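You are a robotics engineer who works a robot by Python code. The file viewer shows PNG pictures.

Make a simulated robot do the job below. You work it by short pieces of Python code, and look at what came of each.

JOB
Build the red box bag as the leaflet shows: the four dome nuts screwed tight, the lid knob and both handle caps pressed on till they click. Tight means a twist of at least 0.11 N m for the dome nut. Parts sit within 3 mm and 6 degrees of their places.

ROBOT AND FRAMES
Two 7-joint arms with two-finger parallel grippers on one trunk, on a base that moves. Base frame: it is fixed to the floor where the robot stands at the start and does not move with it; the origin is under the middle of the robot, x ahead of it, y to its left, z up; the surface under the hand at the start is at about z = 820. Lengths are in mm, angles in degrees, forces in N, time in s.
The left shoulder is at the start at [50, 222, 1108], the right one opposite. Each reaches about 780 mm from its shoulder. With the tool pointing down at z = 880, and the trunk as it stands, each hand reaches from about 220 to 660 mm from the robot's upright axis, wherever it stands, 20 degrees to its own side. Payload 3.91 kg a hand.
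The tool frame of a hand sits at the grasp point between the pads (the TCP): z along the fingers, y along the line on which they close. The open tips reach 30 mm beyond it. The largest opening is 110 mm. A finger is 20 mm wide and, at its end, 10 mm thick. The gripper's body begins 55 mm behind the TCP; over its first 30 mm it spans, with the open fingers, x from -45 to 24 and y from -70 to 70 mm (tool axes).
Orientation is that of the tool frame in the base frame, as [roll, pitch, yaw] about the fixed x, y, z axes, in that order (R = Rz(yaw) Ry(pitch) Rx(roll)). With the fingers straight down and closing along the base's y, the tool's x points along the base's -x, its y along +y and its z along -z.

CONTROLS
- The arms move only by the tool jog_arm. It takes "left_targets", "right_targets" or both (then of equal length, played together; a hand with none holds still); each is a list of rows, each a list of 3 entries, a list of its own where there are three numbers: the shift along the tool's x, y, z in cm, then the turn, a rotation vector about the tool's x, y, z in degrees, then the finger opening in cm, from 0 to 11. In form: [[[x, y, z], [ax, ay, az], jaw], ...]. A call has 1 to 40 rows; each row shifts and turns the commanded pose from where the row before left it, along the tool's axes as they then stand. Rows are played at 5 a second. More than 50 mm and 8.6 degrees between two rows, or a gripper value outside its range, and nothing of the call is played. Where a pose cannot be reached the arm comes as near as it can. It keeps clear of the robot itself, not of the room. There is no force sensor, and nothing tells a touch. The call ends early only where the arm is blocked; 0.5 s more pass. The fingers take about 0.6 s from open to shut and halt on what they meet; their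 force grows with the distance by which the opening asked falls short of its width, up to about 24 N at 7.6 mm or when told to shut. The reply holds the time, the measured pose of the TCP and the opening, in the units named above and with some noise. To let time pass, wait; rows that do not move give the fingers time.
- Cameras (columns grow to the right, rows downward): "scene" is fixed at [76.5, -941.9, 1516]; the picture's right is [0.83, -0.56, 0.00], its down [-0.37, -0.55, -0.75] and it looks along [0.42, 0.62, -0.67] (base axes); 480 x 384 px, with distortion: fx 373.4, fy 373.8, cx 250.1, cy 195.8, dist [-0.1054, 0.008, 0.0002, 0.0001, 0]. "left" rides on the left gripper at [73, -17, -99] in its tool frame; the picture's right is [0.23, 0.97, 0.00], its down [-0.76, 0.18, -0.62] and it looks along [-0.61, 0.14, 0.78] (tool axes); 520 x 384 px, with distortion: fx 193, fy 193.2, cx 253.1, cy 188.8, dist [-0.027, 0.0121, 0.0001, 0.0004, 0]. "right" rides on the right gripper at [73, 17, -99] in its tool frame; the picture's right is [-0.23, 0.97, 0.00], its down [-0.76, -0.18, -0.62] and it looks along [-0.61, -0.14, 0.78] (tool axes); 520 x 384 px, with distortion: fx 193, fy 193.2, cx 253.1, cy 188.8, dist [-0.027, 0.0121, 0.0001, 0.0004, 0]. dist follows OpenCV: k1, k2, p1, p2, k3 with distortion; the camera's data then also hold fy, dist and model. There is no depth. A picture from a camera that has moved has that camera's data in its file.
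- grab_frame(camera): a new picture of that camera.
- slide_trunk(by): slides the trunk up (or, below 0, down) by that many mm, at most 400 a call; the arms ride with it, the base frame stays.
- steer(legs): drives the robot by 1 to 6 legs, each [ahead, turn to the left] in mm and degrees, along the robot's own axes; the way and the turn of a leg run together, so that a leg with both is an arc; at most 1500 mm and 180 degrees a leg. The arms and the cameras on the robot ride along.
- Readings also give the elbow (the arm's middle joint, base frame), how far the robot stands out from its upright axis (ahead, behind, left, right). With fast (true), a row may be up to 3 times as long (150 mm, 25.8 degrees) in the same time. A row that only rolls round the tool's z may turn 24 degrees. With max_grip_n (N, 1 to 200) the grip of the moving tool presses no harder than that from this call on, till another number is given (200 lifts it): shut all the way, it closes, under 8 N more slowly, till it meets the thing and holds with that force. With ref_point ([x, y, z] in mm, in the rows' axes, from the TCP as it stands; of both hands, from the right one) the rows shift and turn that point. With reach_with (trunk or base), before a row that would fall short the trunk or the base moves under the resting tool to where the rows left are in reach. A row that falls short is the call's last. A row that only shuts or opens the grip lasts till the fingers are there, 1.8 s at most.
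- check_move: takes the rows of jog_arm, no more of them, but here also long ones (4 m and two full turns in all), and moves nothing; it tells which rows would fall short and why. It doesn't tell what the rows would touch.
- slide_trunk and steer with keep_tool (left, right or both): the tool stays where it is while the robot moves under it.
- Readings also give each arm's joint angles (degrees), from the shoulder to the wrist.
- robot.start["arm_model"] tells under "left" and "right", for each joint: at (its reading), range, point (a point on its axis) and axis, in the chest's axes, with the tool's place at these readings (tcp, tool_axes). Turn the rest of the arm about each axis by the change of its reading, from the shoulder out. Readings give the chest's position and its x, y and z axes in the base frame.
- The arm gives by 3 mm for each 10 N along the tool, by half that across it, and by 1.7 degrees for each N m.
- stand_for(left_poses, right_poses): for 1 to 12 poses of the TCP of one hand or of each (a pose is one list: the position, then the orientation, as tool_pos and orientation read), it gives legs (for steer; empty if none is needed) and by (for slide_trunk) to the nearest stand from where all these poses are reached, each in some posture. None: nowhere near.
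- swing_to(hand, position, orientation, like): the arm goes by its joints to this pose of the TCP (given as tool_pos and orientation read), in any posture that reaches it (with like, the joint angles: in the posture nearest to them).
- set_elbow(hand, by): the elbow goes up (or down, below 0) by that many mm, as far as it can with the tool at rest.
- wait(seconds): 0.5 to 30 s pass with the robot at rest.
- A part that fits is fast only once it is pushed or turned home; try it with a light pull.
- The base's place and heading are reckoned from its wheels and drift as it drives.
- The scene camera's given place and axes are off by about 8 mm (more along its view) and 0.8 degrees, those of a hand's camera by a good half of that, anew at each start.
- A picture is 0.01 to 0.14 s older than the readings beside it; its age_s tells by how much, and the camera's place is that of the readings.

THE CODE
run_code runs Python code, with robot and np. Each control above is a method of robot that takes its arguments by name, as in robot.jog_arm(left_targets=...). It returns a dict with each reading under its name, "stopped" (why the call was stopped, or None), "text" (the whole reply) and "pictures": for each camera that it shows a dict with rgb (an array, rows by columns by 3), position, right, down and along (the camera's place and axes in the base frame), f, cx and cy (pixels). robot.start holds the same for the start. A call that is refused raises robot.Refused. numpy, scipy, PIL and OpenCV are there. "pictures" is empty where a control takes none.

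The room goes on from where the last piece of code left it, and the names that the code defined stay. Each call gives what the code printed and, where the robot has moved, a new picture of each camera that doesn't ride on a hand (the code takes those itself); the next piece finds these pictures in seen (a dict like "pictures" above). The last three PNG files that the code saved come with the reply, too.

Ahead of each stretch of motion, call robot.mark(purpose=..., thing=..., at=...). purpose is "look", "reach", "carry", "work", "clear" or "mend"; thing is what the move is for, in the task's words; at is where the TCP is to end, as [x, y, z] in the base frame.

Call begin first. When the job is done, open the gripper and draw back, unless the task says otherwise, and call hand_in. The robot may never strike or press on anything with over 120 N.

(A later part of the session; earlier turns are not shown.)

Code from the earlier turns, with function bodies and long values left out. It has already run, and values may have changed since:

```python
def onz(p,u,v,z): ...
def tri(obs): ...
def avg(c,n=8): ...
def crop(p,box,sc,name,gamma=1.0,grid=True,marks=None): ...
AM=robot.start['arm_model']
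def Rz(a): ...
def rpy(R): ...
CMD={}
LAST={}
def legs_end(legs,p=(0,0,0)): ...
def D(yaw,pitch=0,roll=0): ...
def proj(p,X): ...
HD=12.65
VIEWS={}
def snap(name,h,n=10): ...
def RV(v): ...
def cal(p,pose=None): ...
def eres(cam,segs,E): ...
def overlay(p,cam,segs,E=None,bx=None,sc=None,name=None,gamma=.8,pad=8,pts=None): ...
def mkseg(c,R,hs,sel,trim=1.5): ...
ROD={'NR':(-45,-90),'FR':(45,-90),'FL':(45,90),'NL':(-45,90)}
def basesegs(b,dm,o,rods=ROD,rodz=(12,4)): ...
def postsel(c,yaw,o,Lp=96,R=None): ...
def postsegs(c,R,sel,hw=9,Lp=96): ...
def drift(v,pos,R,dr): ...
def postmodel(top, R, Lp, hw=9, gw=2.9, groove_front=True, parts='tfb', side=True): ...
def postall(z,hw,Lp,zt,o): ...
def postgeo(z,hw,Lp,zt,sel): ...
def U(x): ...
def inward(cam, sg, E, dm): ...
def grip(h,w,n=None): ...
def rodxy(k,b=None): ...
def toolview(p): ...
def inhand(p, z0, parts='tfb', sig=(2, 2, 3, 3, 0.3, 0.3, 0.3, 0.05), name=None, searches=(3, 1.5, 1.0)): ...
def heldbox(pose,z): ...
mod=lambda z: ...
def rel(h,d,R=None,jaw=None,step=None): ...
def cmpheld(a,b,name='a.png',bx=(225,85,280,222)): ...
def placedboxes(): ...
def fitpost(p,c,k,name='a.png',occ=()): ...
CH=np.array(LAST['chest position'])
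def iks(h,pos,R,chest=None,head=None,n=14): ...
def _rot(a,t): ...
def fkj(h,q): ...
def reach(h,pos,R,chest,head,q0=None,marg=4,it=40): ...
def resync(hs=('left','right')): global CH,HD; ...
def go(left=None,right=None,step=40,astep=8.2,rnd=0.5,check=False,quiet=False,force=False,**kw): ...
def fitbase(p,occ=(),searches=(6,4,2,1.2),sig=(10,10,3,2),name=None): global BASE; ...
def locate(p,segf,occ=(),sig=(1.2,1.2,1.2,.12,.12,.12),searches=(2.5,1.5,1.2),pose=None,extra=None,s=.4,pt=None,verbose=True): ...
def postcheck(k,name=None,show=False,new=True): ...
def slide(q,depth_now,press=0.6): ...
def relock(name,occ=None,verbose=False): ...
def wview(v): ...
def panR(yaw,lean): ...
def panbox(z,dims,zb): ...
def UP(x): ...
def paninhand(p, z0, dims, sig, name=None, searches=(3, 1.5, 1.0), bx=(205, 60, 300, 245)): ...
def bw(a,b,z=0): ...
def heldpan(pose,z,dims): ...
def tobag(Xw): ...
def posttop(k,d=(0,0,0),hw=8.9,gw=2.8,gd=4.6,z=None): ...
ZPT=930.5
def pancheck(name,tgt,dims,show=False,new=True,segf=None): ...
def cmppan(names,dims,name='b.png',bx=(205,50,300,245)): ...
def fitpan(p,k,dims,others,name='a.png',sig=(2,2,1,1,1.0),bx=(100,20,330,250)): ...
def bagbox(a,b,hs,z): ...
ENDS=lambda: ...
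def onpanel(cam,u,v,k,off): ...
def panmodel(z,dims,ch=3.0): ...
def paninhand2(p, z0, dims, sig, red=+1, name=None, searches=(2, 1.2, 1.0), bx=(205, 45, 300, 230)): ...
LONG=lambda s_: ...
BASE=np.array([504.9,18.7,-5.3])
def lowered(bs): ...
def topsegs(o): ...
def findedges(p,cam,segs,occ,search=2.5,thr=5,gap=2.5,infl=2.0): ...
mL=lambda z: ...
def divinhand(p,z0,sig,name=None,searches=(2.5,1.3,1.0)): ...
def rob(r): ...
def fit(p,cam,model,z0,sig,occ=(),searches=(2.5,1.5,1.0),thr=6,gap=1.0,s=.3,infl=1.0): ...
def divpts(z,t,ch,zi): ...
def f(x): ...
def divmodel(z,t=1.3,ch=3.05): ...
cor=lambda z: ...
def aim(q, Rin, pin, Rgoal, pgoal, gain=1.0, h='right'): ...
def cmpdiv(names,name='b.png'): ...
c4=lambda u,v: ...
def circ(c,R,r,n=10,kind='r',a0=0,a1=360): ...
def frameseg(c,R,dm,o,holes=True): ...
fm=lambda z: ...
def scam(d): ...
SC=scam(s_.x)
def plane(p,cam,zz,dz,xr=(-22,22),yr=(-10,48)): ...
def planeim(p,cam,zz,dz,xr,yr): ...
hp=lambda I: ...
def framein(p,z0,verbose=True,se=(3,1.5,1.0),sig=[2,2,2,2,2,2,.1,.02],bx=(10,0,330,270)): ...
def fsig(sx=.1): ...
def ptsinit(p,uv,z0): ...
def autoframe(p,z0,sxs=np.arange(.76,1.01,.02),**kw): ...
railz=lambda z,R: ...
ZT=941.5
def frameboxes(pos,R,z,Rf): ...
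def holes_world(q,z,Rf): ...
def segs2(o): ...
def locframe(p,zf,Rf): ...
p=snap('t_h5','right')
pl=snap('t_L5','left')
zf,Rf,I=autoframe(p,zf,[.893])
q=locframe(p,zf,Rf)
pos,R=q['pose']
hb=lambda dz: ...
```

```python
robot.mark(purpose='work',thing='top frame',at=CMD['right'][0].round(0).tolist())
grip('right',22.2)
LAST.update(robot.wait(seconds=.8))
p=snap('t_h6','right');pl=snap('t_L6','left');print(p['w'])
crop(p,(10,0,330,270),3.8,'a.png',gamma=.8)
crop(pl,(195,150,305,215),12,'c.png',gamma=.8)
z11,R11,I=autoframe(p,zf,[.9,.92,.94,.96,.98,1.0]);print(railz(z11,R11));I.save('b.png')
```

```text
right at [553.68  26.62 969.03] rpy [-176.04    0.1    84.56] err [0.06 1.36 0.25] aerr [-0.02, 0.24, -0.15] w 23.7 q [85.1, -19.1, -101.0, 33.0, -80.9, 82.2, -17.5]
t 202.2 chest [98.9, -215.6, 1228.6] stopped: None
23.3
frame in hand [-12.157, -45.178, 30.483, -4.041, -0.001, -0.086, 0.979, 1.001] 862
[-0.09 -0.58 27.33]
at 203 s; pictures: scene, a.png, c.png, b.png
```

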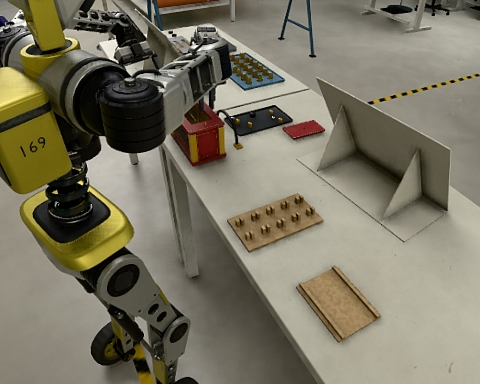

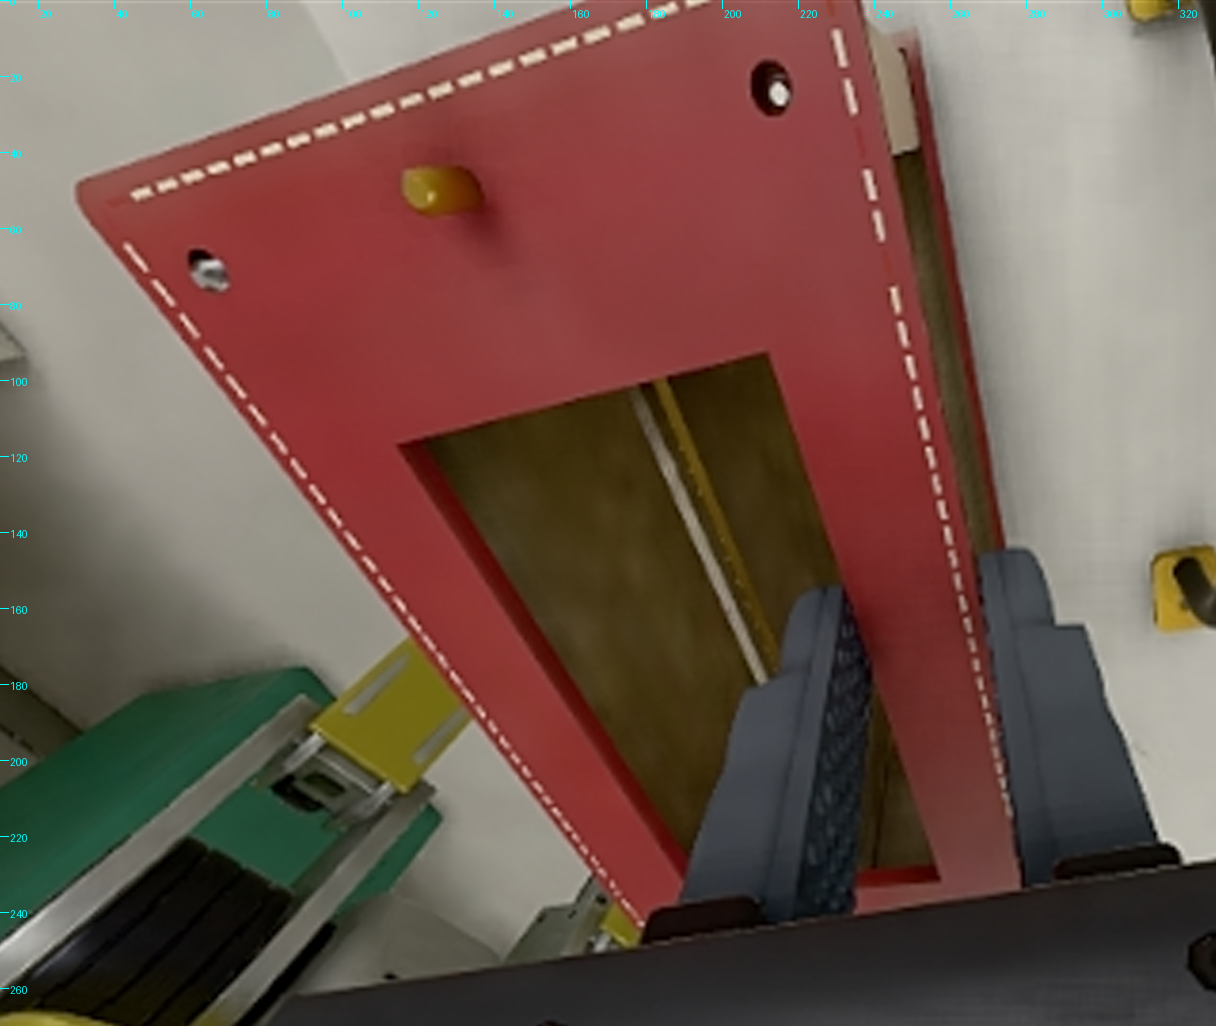

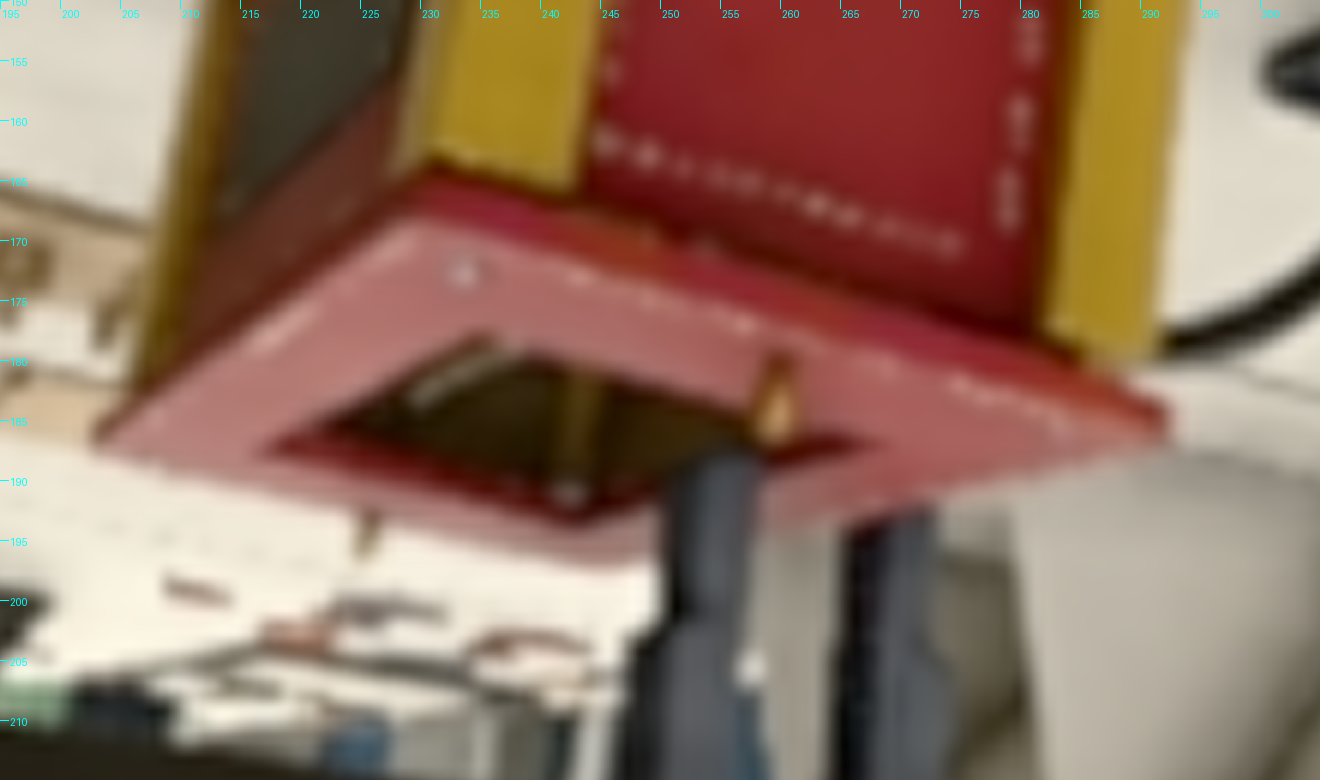

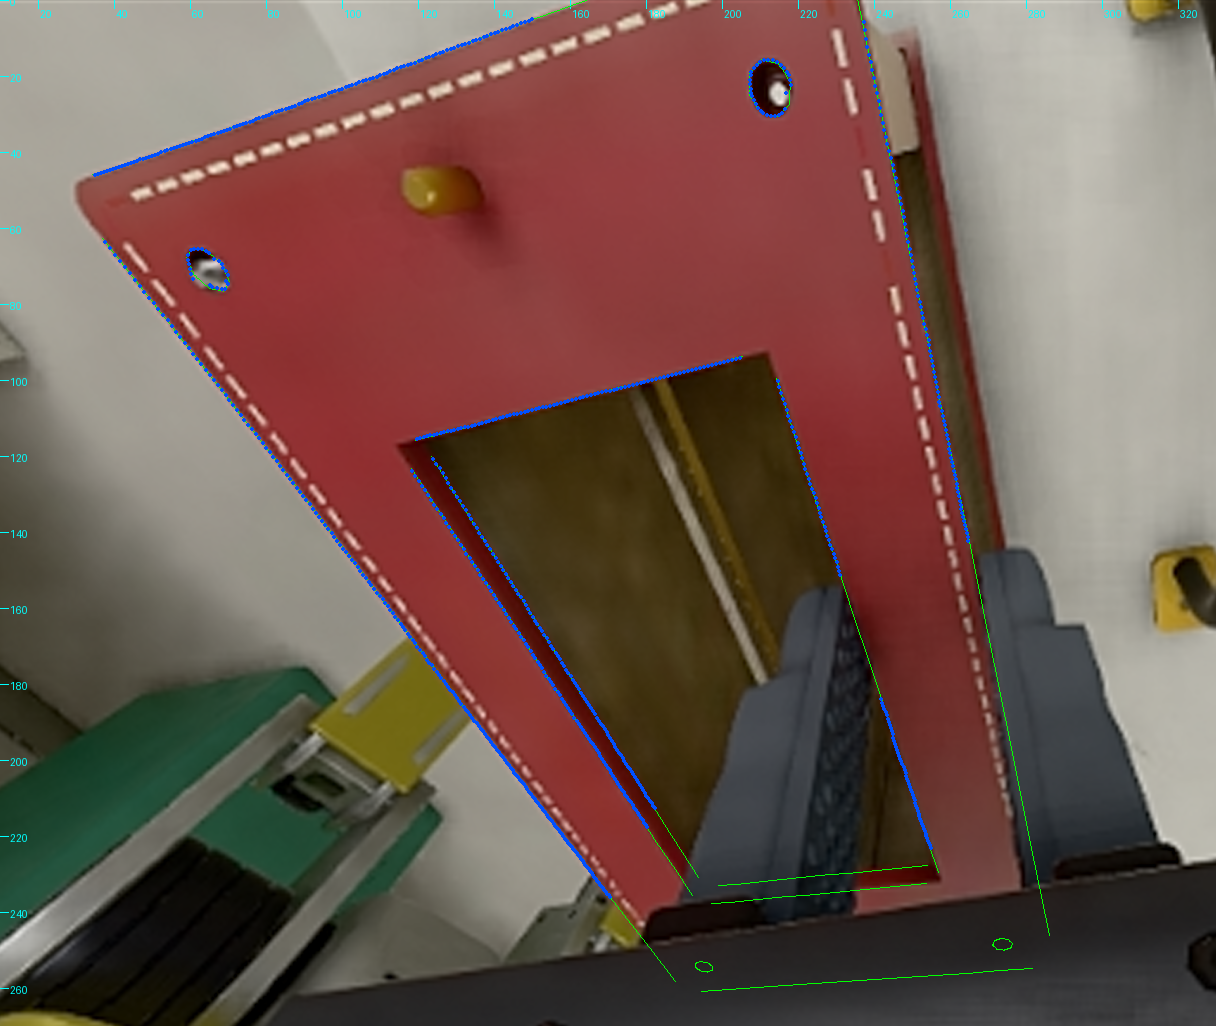

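```python
tip=CMD['right'][0]+CMD['right'][1]@[0,0,29];Rn=D(90+BASE[2])
go(right=[(tip+[0,0,-3]-Rn@[0,0,29],Rn,22.2),(tip+[0,0,-3]-Rn@[0,0,29],Rn,36)],step=1.5,astep=1.5,rnd=0)
LAST.update(robot.wait(seconds=.8))
p=snap('t_h7','right');pl=snap('t_L7','left');print(p['w'])
crop(pl,(195,150,305,215),12,'c.png',gamma=.8)
z11,R11,I=autoframe(p,np.r_[-12.1,-45.5,29.5,0,0,0,1,1],[.98,1.0]);print(railz(z11,R11));I.save('b.png')
q=locframe(p,z11,R11)
```

```text
right at [553.02  25.16 967.3 ] rpy [-179.99   -0.     84.54] err [ 1.27 -0.25  1.45] aerr [0.01, 0.01, -0.16] w 36.4 q [86.1, -17.3, -102.8, 39.6, -83.3, 79.7, -12.3]
t 204.1 chest [98.9, -215.6, 1228.6] stopped: None
36.4
frame in hand [-12.067, -45.491, 30.73, -1.014, 0.276, 0.129, 1.016, 1.0] 947
[-0.17  0.97 29.85]
loc right pose-cmd [-0.11 -0.01  1.38] [ 0.    0.04 -0.16] n 47 med 0.2 bias 0.2 sd [0.62 0.31 1.4  0.12 0.12 0.11 0.3 ]
{'NR': array([[-45.69, -90.7 , 929.32]]), 'FR': array([[ 45.76, -91.16, 930.87]]), 'FL': array([[ 46.65,  88.84, 931.74]]), 'NL': array([[-44.81,  89.29, 930.18]])}
at 205 s; pictures: scene, c.png, b.png
```

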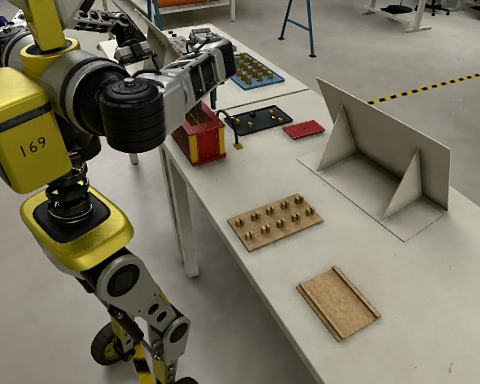

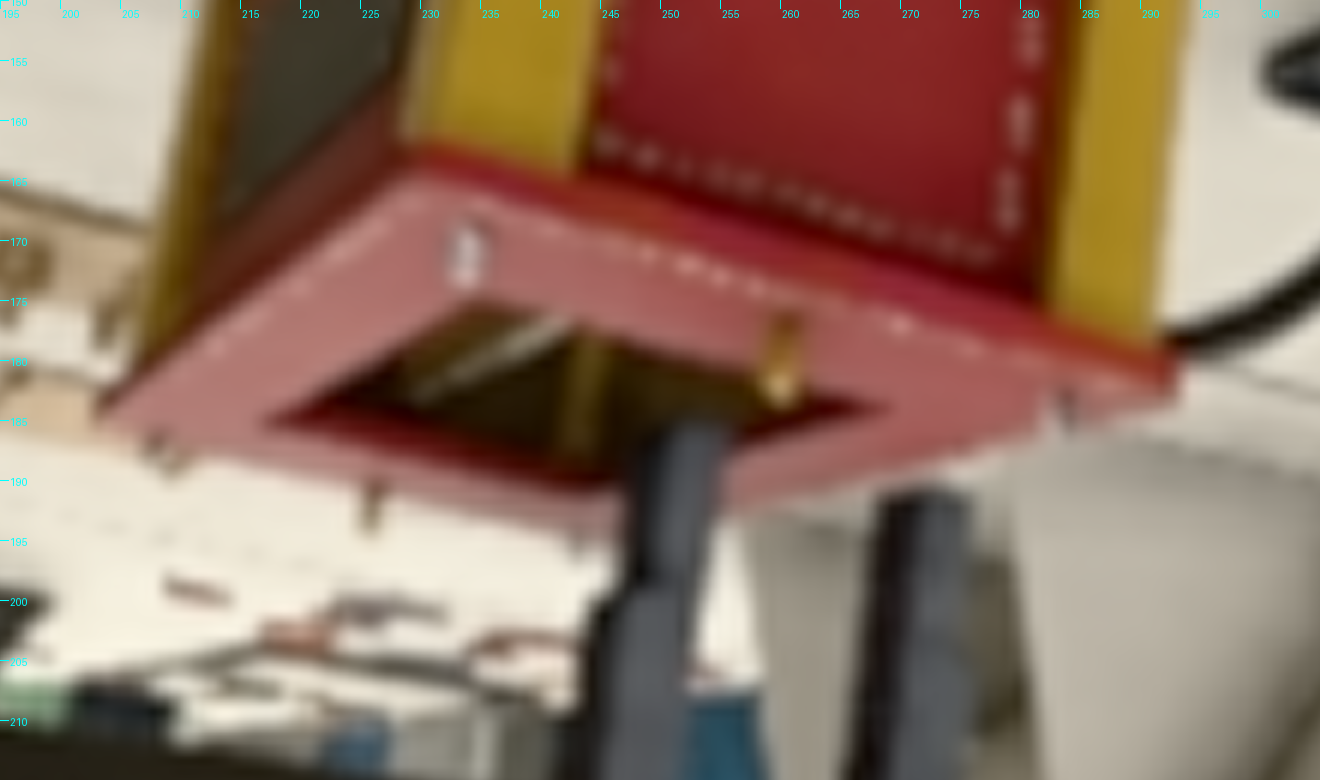

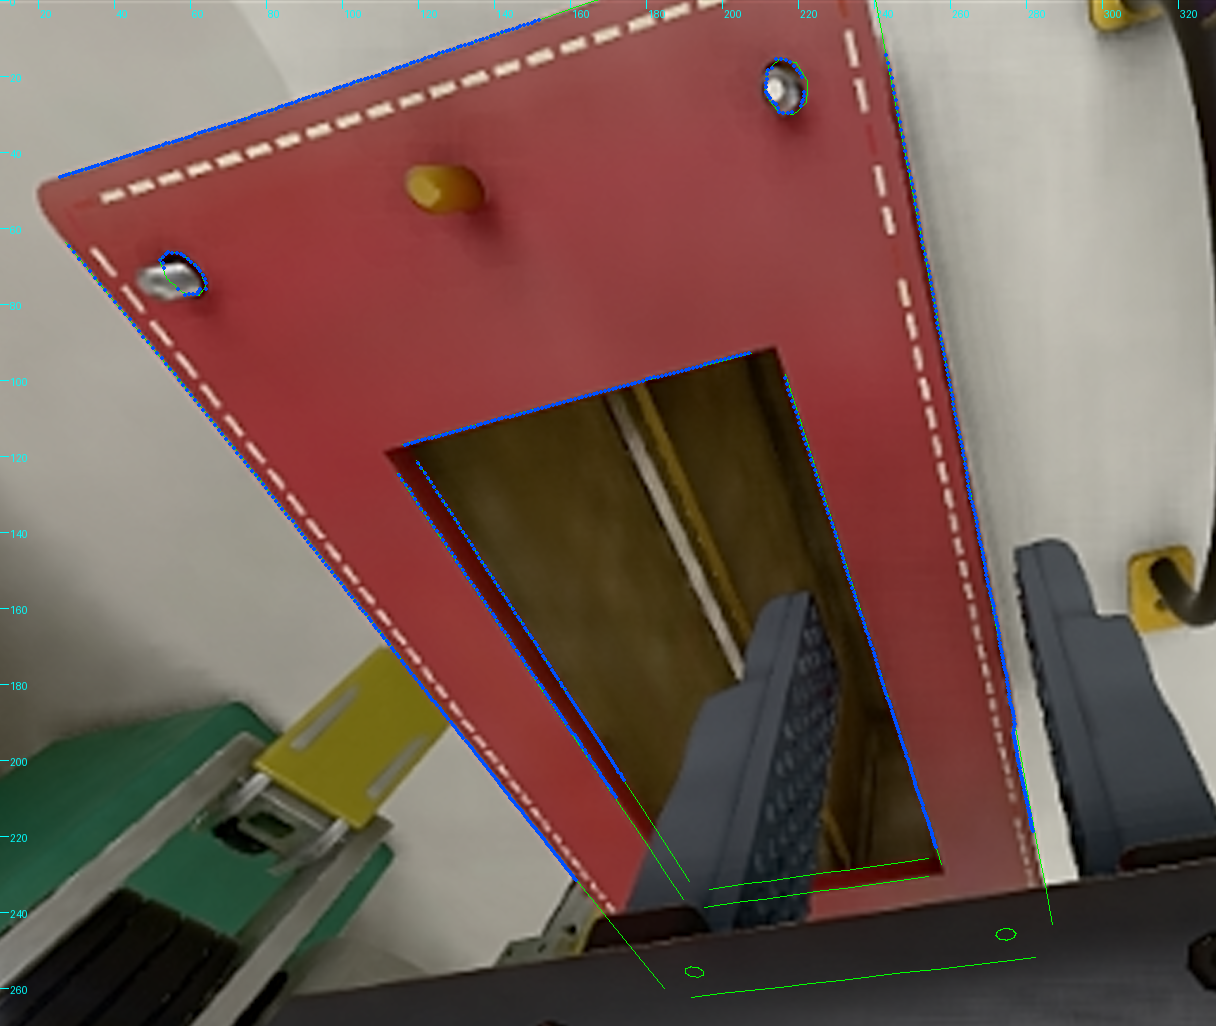

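```python
p=VIEWS['t_h7']
crop(p,(280,0,520,200),5.6,'a.png',gamma=.7)
crop(VIEWS['t_L7'],(290,115,410,195),11,'b.png',gamma=.7)
S4=avg('scene',16);crop(S4,(205,95,335,160),10,'c.png',gamma=.7)
print(LAST['text'][-900:])
```

```text
clock: 204.9
left_tool_pos: [448.2, 268.9, 991.6]
left_orientation: [180.0, 40.2, 99.9]
left_gripper_width: 109.8
left_joint angles: [95.9, 61.7, -119.7, 64.9, -35.4, 77.8, 72.2]
left_elbow: [170.7, 299.8, 1233.2]
right_tool_pos: [550.2, 25.0, 965.8]
right_orientation: [-180.0, 0.0, 84.6]
right_gripper_width: 36.4
right_joint angles: [86.1, -17.3, -102.8, 39.6, -83.3, 79.7, -12.4]
right_elbow: [448.5, -237.4, 1204.7]
trunk travel left (down, up): [-472.0, 11.0]
robot x, y, heading: [97.8, -216.0, 15.4]
stands out: [566.0, 293.0, 548.0, 293.0]
chest position: [98.9, -215.6, 1228.6]
chest axes: [[0.9641, 0.2657, 0.0], [-0.2657, 0.9641, 0.0], [0.0, 0.0, 1.0]]
at 205 s; pictures: a.png, b.png, c.png
```

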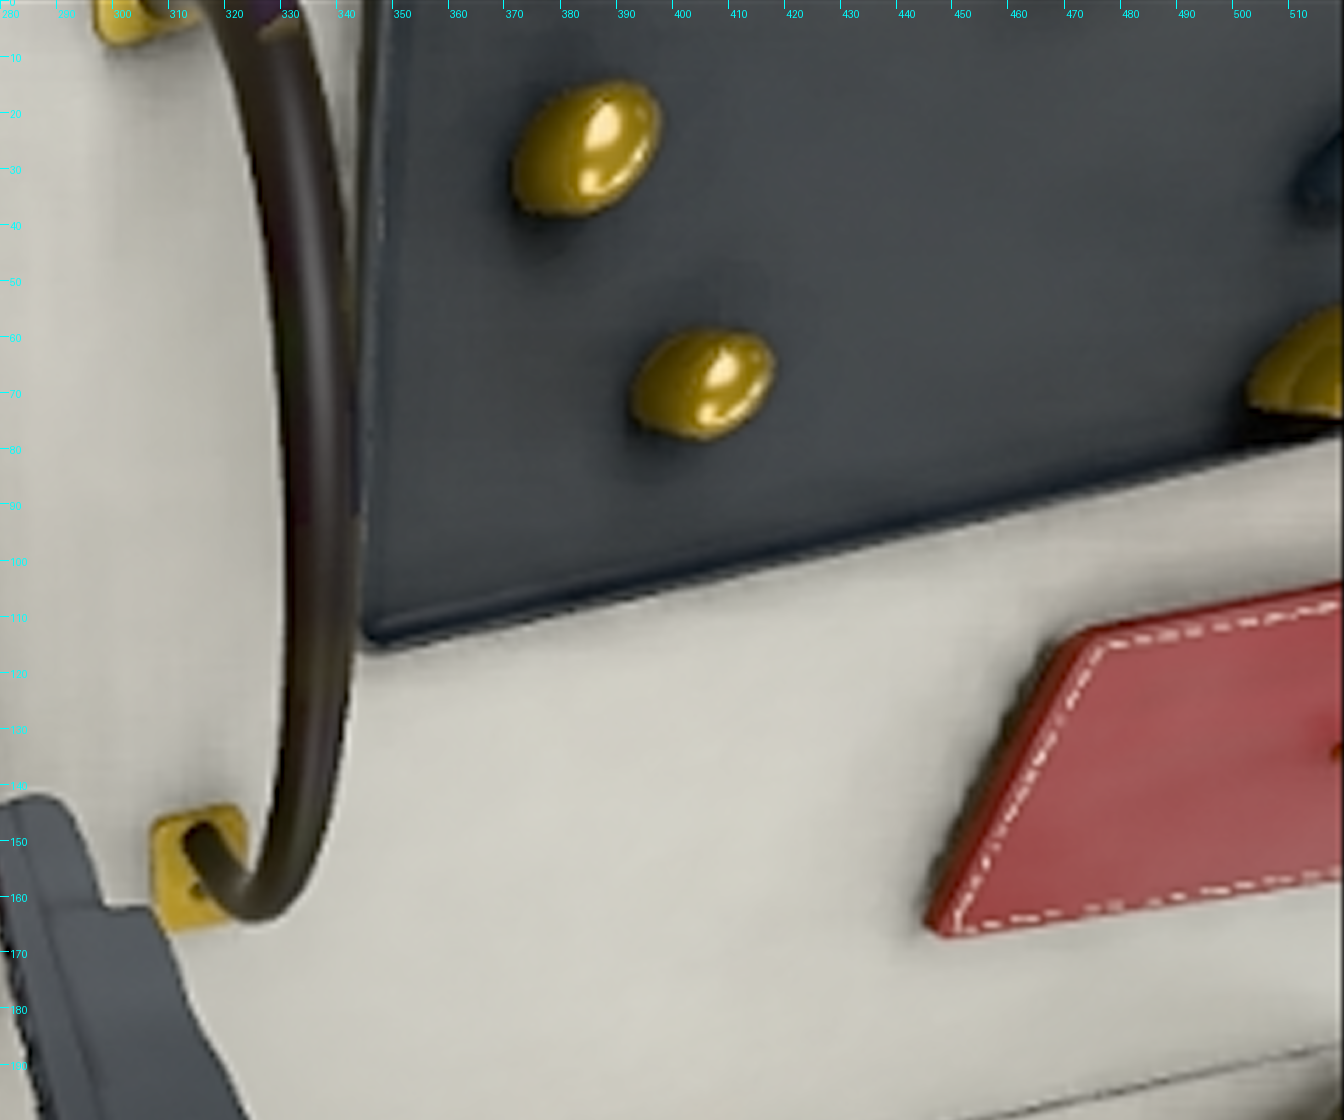

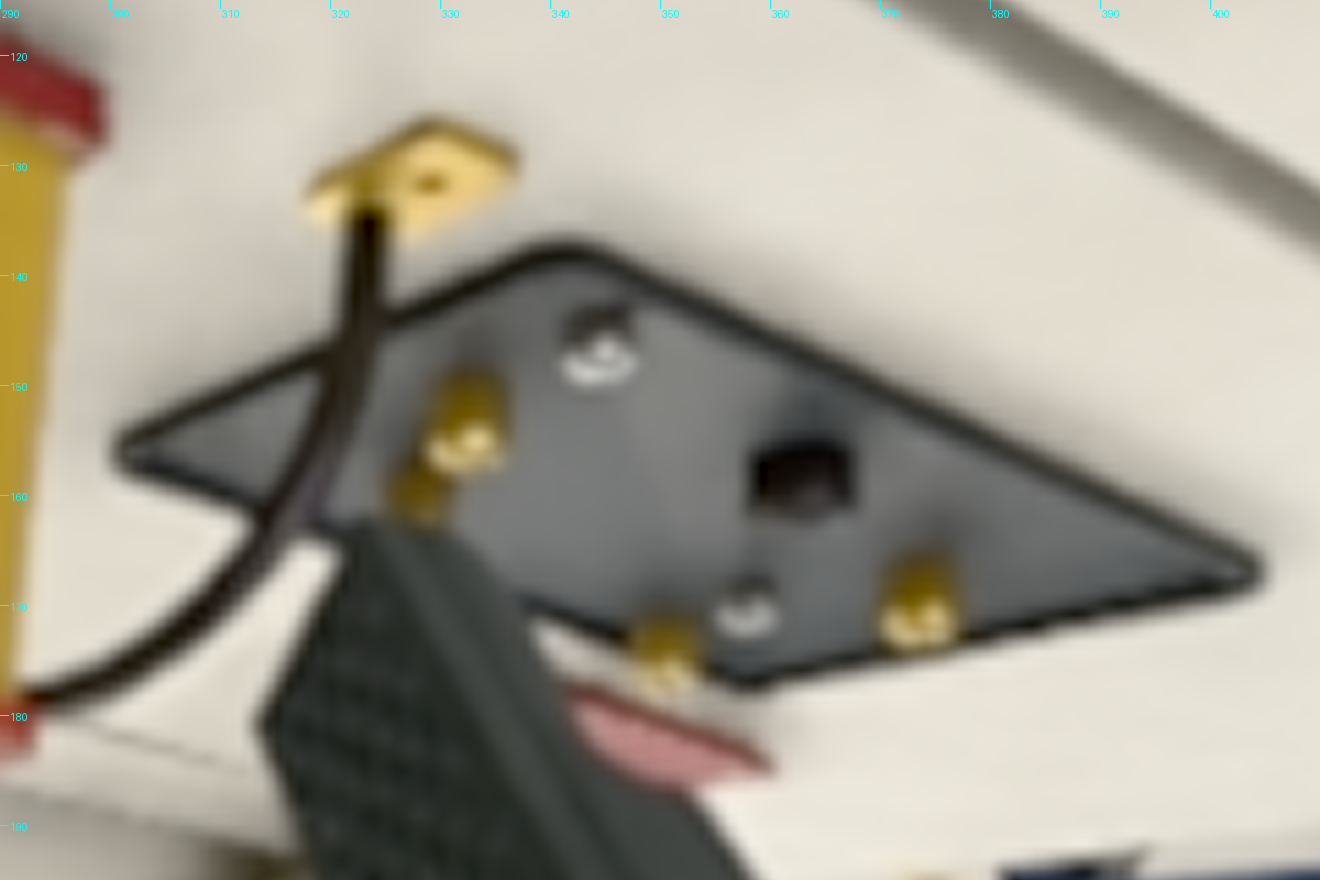

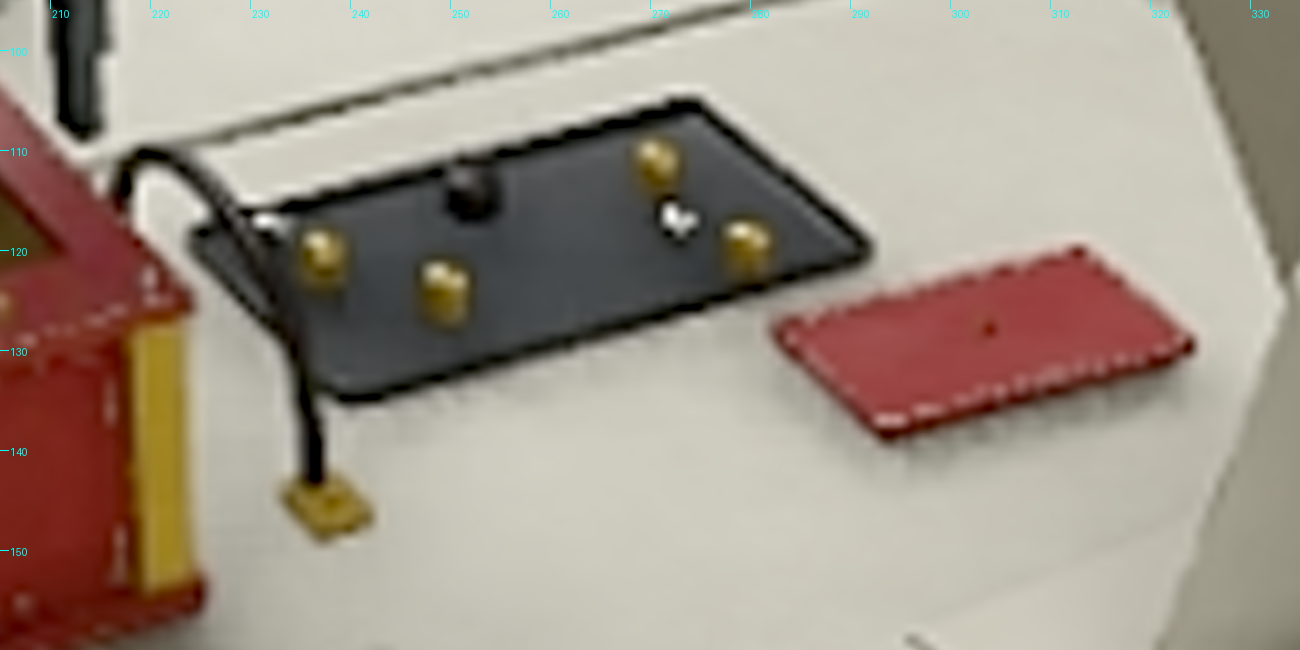

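```python
Sx=dict(S4);Sx.update({k:SC[k] for k in ('position','right','down','along')})
cr=cal(VIEWS['t_h7'],VIEWS['t_h7']['meas']);cl=cal(VIEWS['t_L7'],VIEWS['t_L7']['meas'])
items={'n1':[(Sx,249.5,124.2),(cr,405.5,68.3),(cl,328,161.5)],'n2':[(Sx,237.2,120.8),(cr,385,26.5),(cl,332.5,153.3)],'n3':[(Sx,279.8,119.7),(cl,350.4,174.6)],'n4':[(Sx,270.7,111.5),(cl,373.7,169.8)],'c1':[(Sx,232,118.3),(cl,344.4,146.4)],'c2':[(Sx,273,117),(cl,357.8,170)],'knob':[(Sx,252.2,114),(cl,362.9,158.6)]}
for k,v in items.items():
    X,e=tri(v);print(k,X.round(1),np.round(e,1),[onz(*a,832).round(0)[:2] for a in v])
print('lid',[onz(Sx,*uv,830).round(0) for uv in [(282,127.5),(313,119.5),(324.5,129),(293.3,138),(304,127.7)]],[onz(cr,*uv,830).round(0) for uv in [(475,112),(447.5,167),(519,134)]])
crop(S4,(0,110,230,384),4,'a.png',gamma=.7)
for z in (700,750,800,850,900,950,1000): print(z,proj(Sx,[[98,-216,z]]).round(0))
print('table edge',[onz(Sx,*uv,819).round(0) for uv in [(163,140),(200,198),(262,290),(322,380)]])
```

```text
n1 [713.   21.3 832.4] [0.2 1.2 1.1] [array([713.,  22.]), array([715.,  21.]), array([712.,  21.])]
n2 [689.2  63.1 833. ] [0.8 2.  1.7] [array([690.,  65.]), array([692.,  63.]), array([688.,  63.])]
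n3 [819.5 -12.8 832.6] [1. 1.] [array([821., -11.]), array([818., -12.])]
n4 [826.8  52.4 833.4] [1. 1.] [array([830.,  56.]), array([827.,  51.])]
c1 [687.4  96.8 828.3] [0.3 0.3] [array([684.,  91.]), array([683., 102.])]
c2 [812.3  18.7 829.8] [1.9 1.9] [array([813.,  18.]), array([804.,  25.])]
knob [761.5  77.9 830.2] [1.5 1.5] [array([762.,  77.]), array([755.,  82.])]
lid [array([797., -55., 830.]), array([926., -71., 830.]), array([ 916., -143.,  830.]), array([ 788., -130.,  830.]), array([861., -98., 830.])] [array([799., -52., 830.]), array([ 790., -127.,  830.]), array([ 859., -100.,  830.])]
700 [[107. 271.]]
750 [[102. 259.]]
800 [[ 97. 247.]]
850 [[ 92. 233.]]
900 [[ 86. 218.]]
950 [[ 80. 202.]]
1000 [[ 73. 185.]]
table edge [array([425., 115., 819.]), array([ 392., -215.,  819.]), array([ 363., -555.,  819.]), array([ 341., -776.,  819.])]
at 205 s; pictures: a.png
```

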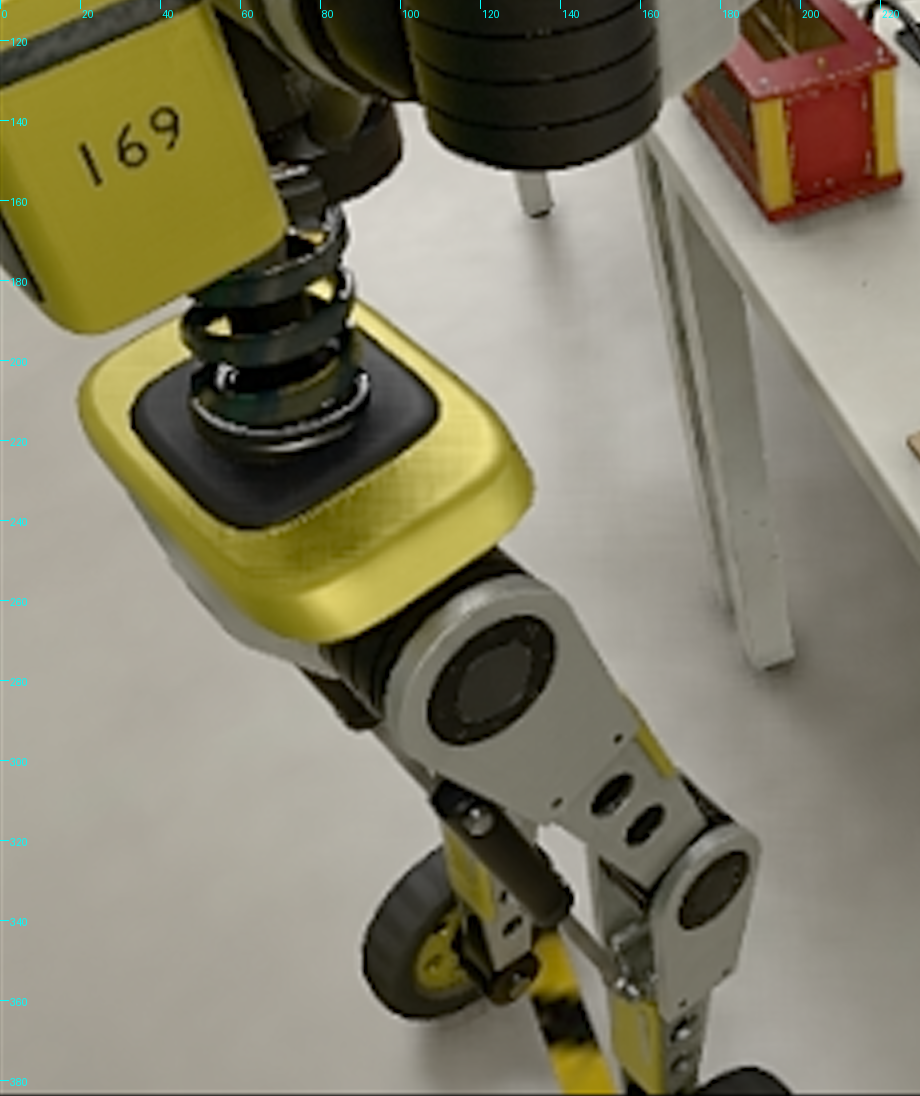

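```python
C_=Rz(15.4);b_=np.array([98,-216,0])
for nm,uv,zs in [('pelvis FR',(133,235),(840,870,900)),('pelvis BR',(82,270),(840,870,900)),('pelvis BL',(20,208),(870,900)),('waist',(70,212),(880,900,920)),('hip',(123,280),(700,740,780)),('knee',(179,333),(400,450,500))]:
    print(nm,[((onz(Sx,*uv,z)-b_)@C_).round(0).tolist() for z in zs])
ITEM=dict(n1=(713,21),n2=(690,63),n3=(819.5,-12),n4=(827,52.5),c1=(687,97),c2=(812,19),knob=(761,78),lid=(858,-99))
TG={k:np.array([*v,853.]) for k,v in ITEM.items()}
for k in ROD: TG[k]=bw(*ROD[k],968);TG[k+'u']=bw(*ROD[k],990)
TG['mid']=bw(0,0,975)
def evalstand(bx,by,hd,cz,marg=4):
    bad={}
    for k,v in TG.items():
        e,q,el=reach('right',v,D(hd),np.array([bx,by,cz]),hd,marg=marg)
        if e>1: bad[k]=round(e)
    return bad
import time;t0=time.time()
for hd in (25,35,45):
  for bx in (170,200):
    for by in (-180,-140,-100):
        print(hd,bx,by,evalstand(bx,by,hd,1228),evalstand(bx,by,hd,1150))
print(time.time()-t0)
```

```text
pelvis FR [[68.0, -72.0, 840.0], [55.0, -100.0, 870.0], [43.0, -128.0, 900.0]]
pelvis BR [[-74.0, -74.0, 840.0], [-80.0, -101.0, 870.0], [-86.0, -129.0, 900.0]]
pelvis BL [[-88.0, 200.0, 870.0], [-94.0, 158.0, 900.0]]
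waist [[-9.0, 72.0, 880.0], [-15.0, 48.0, 900.0], [-22.0, 24.0, 920.0]]
hip [[12.0, -56.0, 700.0], [1.0, -87.0, 740.0], [-10.0, -118.0, 780.0]]
knee [[93.0, -128.0, 400.0], [80.0, -153.0, 450.0], [66.0, -179.0, 500.0]]
25 170 -180 {'n2': 10, 'n3': 44, 'n4': 77, 'c1': 26, 'c2': 53, 'knob': 53, 'lid': 37} {'n3': 30, 'n4': 63, 'c1': 12, 'c2': 39, 'knob': 52, 'lid': 23}
25 170 -140 {'n3': 29, 'n4': 59, 'c1': 5, 'c2': 36, 'knob': 33, 'lid': 25} {'n3': 15, 'n4': 45, 'c2': 22, 'knob': 19, 'lid': 11}
25 170 -100 {'n3': 15, 'n4': 43, 'c2': 21, 'knob': 15, 'lid': 16} {'n4': 29, 'c2': 7, 'lid': 1}
25 200 -180 {'n3': 27, 'n4': 60, 'c1': 13, 'c2': 36, 'knob': 45, 'lid': 18} {'n3': 12, 'n4': 46, 'c2': 22, 'knob': 31, 'lid': 3}
25 200 -140 {'n3': 10, 'n4': 41, 'c2': 18, 'knob': 17, 'lid': 6} {'n4': 27, 'c2': 4, 'knob': 3}
25 200 -100 {'n4': 25, 'c2': 3} {'n4': 10}
35 170 -180 {'n3': 16, 'n4': 48, 'c2': 24, 'knob': 24, 'lid': 10} {'n3': 2, 'n4': 34, 'c2': 10, 'knob': 10}
35 170 -140 {'n3': 1, 'n4': 30, 'c2': 8, 'knob': 5} {'n4': 16}
35 170 -100 {'n4': 15, 'NR': 6, 'NRu': 11} {'NR': 14, 'NRu': 13}
35 200 -180 {'n4': 31, 'c2': 8, 'knob': 9} {'n4': 17}
35 200 -140 {'n4': 13} {}
35 200 -100 {'NR': 16, 'NRu': 21} {'NR': 24, 'NRu': 23}
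45 170 -180 {'n4': 20} {'n4': 6}
45 170 -140 {'n4': 4, 'NR': 9, 'NRu': 13} {'NR': 17, 'NRu': 16}
45 170 -100 {'NR': 34, 'NRu': 39, 'FRu': 1} {'NR': 43, 'NRu': 42, 'FR': 5, 'FRu': 3}
45 200 -180 {'n4': 3} {}
45 200 -140 {'NR': 17, 'NRu': 21} {'NR': 25, 'NRu': 23}
45 200 -100 {'NR': 43, 'NRu': 48, 'FR': 13, 'FRu': 17} {'NR': 52, 'NRu': 51, 'FR': 21, 'FRu': 20}
3.910860300064087
at 205 s; pictures: none, as the robot has not moved
```

```python
def holdpose(k='NL',pitch=50,zt=862):
    sx=np.sign(ROD[k][0]);R=D(90+BASE[2],pitch)
    # leading corner of the tips 1.5 mm short of the end panel
    lead=R@[-10,0,30];tip=bw(sx*45,93.5,zt)
    return tip-lead,R
for hd in (42,46,50):
  for bx,by in ((200,-180),(210,-190),(215,-200),(225,-210),(200,-195)):
    for cz in (1228,1190):
        ch=np.array([bx,by,cz]);sh=ch+Rz(hd)@[50,-222,0]
        e,q,el=reach('left',*holdpose(),ch,hd)
        print(hd,bx,by,cz,evalstand(bx,by,hd,cz),'dNR',np.linalg.norm(sh[:2]-TG['NR'][:2]).round(),'dn4',np.linalg.norm(sh[:2]-TG['n4'][:2]).round(),'L',round(e),q.round(),el.round())
print(AM['left']['range'],AM['right']['range'])
```

```text
42 200 -180 1228 {'n4': 11} dNR 254.0 dn4 572.0 L 0 [  74.   19. -111.   57.  -37.   76.   62.] [ 237.  262. 1141.]
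42 200 -180 1190 {'n4': 4} dNR 254.0 dn4 572.0 L 0 [  79.   22. -111.   64.  -36.   76.   66.] [ 229.  274. 1128.]
42 210 -190 1228 {'n4': 11} dNR 261.0 dn4 571.0 L 0 [  74.   21. -112.   58.  -37.   76.   61.] [ 239.  258. 1143.]
42 210 -190 1190 {'n4': 3} dNR 261.0 dn4 571.0 L 0 [  79.   24. -112.   65.  -36.   76.   65.] [ 230.  269. 1130.]
42 215 -200 1228 {'n4': 13} dNR 270.0 dn4 574.0 L 0 [  74.   22. -112.   57.  -37.   77.   60.] [ 241.  250. 1144.]
42 215 -200 1190 {'n4': 5} dNR 270.0 dn4 574.0 L 0 [  79.   25. -112.   64.  -36.   78.   64.] [ 231.  261. 1130.]
42 225 -210 1228 {'n4': 12} dNR 278.0 dn4 573.0 L 0 [  74.   24. -112.   58.  -37.   78.   59.] [ 243.  245. 1146.]
42 225 -210 1190 {'n4': 4} dNR 278.0 dn4 573.0 L 0 [  79.   27. -112.   65.  -36.   78.   63.] [ 233.  256. 1132.]
42 200 -195 1228 {'n4': 18} dNR 268.0 dn4 582.0 L 0 [  74.   19. -111.   53.  -37.   79.   60.] [ 239.  246. 1140.]
42 200 -195 1190 {'n4': 10} dNR 268.0 dn4 582.0 L 0 [  79.   22. -111.   60.  -36.   78.   64.] [ 230.  259. 1127.]
46 200 -180 1228 {} dNR 238.0 dn4 557.0 L 0 [  73.   12. -111.   50.  -38.   80.   60.] [ 237.  243. 1135.]
46 200 -180 1190 {} dNR 238.0 dn4 557.0 L 0 [  78.   16. -111.   57.  -37.   79.   65.] [ 228.  257. 1122.]
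46 210 -190 1228 {} dNR 246.0 dn4 556.0 L 0 [  73.   14. -111.   51.  -38.   80.   60.] [ 238.  239. 1137.]
46 210 -190 1190 {} dNR 246.0 dn4 556.0 L 0 [  78.   18. -111.   58.  -37.   80.   64.] [ 229.  253. 1124.]
46 215 -200 1228 {'n4': 2} dNR 255.0 dn4 558.0 L 0 [  73.   15. -111.   50.  -38.   81.   58.] [ 241.  231. 1138.]
46 215 -200 1190 {} dNR 255.0 dn4 558.0 L 0 [  78.   18. -111.   57.  -36.   81.   63.] [ 231.  245. 1125.]
46 225 -210 1228 {'n4': 1} dNR 263.0 dn4 558.0 L 0 [  74.   17. -112.   51.  -37.   82.   57.] [ 243.  227. 1139.]
46 225 -210 1190 {} dNR 263.0 dn4 558.0 L 0 [  79.   20. -112.   58.  -36.   81.   61.] [ 233.  240. 1127.]
46 200 -195 1228 {'n4': 7} dNR 253.0 dn4 566.0 L 0 [  73.   12. -111.   45.  -37.   83.   58.] [ 240.  225. 1134.]
46 200 -195 1190 {} dNR 253.0 dn4 566.0 L 0 [  78.   15. -111.   53.  -36.   82.   63.] [ 230.  241. 1121.]
50 200 -180 1228 {'NR': 3, 'NRu': 7} dNR 223.0 dn4 542.0 L 0 [  72.    5. -110.   41.  -38.   84.   58.] [ 239.  220. 1129.]
50 200 -180 1190 {'NR': 9, 'NRu': 10} dNR 223.0 dn4 542.0 L 0 [  77.    8. -110.   50.  -37.   83.   63.] [ 228.  238. 1116.]
50 210 -190 1228 {'NRu': 1} dNR 231.0 dn4 541.0 L 0 [  72.    7. -111.   42.  -38.   84.   58.] [ 240.  217. 1130.]
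50 210 -190 1190 {'NR': 3, 'NRu': 5} dNR 231.0 dn4 541.0 L 0 [  77.   10. -111.   51.  -37.   83.   62.] [ 230.  234. 1118.]
50 215 -200 1228 {} dNR 240.0 dn4 543.0 L 0 [  72.    7. -111.   41.  -38.   85.   56.] [ 243.  209. 1131.]
50 215 -200 1190 {} dNR 240.0 dn4 543.0 L 0 [  77.   11. -111.   50.  -37.   84.   61.] [ 232.  226. 1119.]
50 225 -210 1228 {} dNR 249.0 dn4 543.0 L 0 [  73.    9. -111.   42.  -38.   86.   56.] [ 245.  205. 1132.]
50 225 -210 1190 {} dNR 249.0 dn4 543.0 L 0 [  78.   13. -111.   51.  -37.   85.   60.] [ 234.  221. 1120.]
50 200 -195 1228 {} dNR 238.0 dn4 552.0 L 0 [  71.    3. -110.   35.  -38.   87.   56.] [ 244.  199. 1126.]
50 200 -195 1190 {} dNR 238.0 dn4 552.0 L 0 [  77.    7. -110.   45.  -37.   86.   61.] [ 232.  219. 1115.]
[[-66.0, 170.0], [-23.0, 147.0], [-147.0, 147.0], [2.0, 144.0], [-164.0, 164.0], [-115.0, 115.0], [-172.0, 172.0]] [[-66.0, 170.0], [-23.0, 147.0], [-147.0, 147.0], [2.0, 144.0], [-164.0, 164.0], [-115.0, 115.0], [-172.0, 172.0]]
at 205 s; pictures: none, as the robot has not moved
```

```python
hp_,hR=holdpose('NL',55,866);pre=hp_-hR@[0,0,28];print(hp_,pre,rpy(hR))
rp=[rel('right',[0,0,25],step=20),((575,15,1005),D(110),30)]
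lp=[(pre,hR,36)]
go(left=lp,right=rp,step=25,check=True)
legs=[[108,0],[11,29.6]];print(legs_end(legs,(97.8,-216,15.4)))
e=legs_end(legs,(97.8,-216,15.4))
for h,(a,b) in (('left',(pre,hR)),('right',(np.array([575,15,1005.]),D(110)))):
    print(h,reach(h,a,b,np.array([98,-216,1228]),15.4),reach(h,a,b,np.array([212,-183,1228]),45))
```

```text
[471.53 146.14 875.02] [473.65 168.98 891.08] [180.   55.   84.7]
8 rows; every row is in reach
(np.float64(211.32395514995784), np.float64(-181.8480474763388), 45.0)
left (np.float64(0.022812899756035645), array([  72.63,   41.14, -111.9 ,   44.57,  -23.57,   85.36,   52.99]), array([ 254.21,  246.09, 1150.38])) (np.float64(0.11899949956283112), array([  73.51,   14.69, -111.13,   45.13,  -32.56,   87.06,   56.08]), array([ 246.59,  247.  , 1138.08]))
right (np.float64(0.026615989391960165), array([  91.3 ,  -17.  , -104.66,   35.86,  -77.  ,   82.28,  -42.78]), array([ 446.23, -241.12, 1229.3 ])) (np.float64(0.001816577970897343), array([ 103.33,   34.47, -112.25,  111.22,  -84.73,   72.56,    8.8 ]), array([ 690.11, -235.82, 1279.63]))
at 205 s; pictures: scene
```

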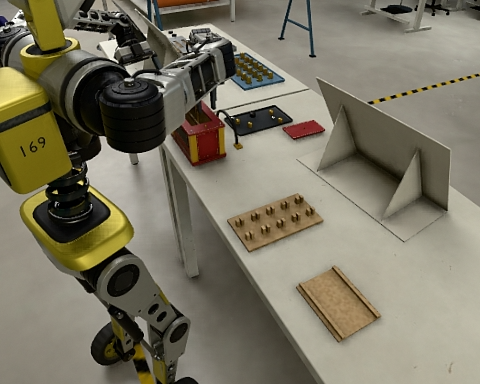

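```python
robot.mark(purpose='clear',thing='top frame',at=[575,15,1005])
go(left=lp,right=rp,step=25)
robot.mark(purpose='reach',thing='dome nuts',at=[713,21,900])
r=robot.steer(legs=legs,keep_tool='both');LAST.update(r);print(r['text'])
resync()
p=snap('n_R0','right');pl=snap('n_L0','left')
crop(p,(0,0,520,384),2.4,'a.png',gamma=.8);crop(pl,(0,0,520,384),2.4,'b.png',gamma=.8)
print(CMD,CH,HD)
```

```text
left at [474.96 169.07 890.82] rpy [-179.94   54.96   84.6 ] err [ 1.32  0.1  -0.25] aerr [0.04, 0.03, -0.14] w 36.3 q [72.8, 40.9, -112.7, 44.4, -23.0, 85.3, 52.6]
right at [ 574.66   16.   1004.89] rpy [-180.     -0.17  110.29] err [-0.34  1.   -0.11] aerr [0.15, 0.06, 0.29] w 32.8 q [89.7, -15.8, -99.9, 37.9, -82.3, 83.6, -41.6]
t 207.5 chest [98.9, -215.6, 1228.6] stopped: None
clock: 213.4
left_tool_pos: [473.3, 167.0, 889.6]
left_orientation: [-179.9, 55.0, 85.1]
left_gripper_width: 36.3
left_joint angles: [76.0, 53.1, -115.6, 75.6, -29.3, 70.7, 57.0]
left_elbow: [258.1, 317.4, 1176.1]
right_tool_pos: [571.0, 13.2, 1006.1]
right_orientation: [179.9, 0.1, 110.1]
right_gripper_width: 30.5
right_joint angles: [93.9, 3.3, -101.3, 83.6, -84.8, 79.5, -9.8]
right_elbow: [603.2, -270.4, 1244.8]
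trunk travel left (down, up): [-472.0, 10.0]
robot x, y, heading: [202.0, -187.6, 21.2]
stands out: [503.0, 293.0, 516.0, 293.0]
chest position: [200.1, -187.5, 1229.9]
chest axes: [[0.9339, 0.3576, 0.0], [-0.3576, 0.9339, 0.0], [0.0, 0.0, 1.0]]
stopped in leg 2: the robot was blocked (the scanner: something stands in the base's way); the commanded pose is now the measured one
{'left': (array([472.95, 167.16, 890.19]), array([[ 0.05,  1.  , -0.07],
       [ 0.57, -0.09, -0.82],
       [-0.82, -0.  , -0.57]])), 'right': (array([ 571.84,   14.  , 1006.5 ]), array([[-0.34,  0.94,  0.  ],
       [ 0.94,  0.34, -0.  ],
       [-0.  ,  0.  , -1.  ]]))} [ 200.1 -187.5 1229.9] 20.952361531013352
at 213 s; pictures: scene, a.png, b.png
```

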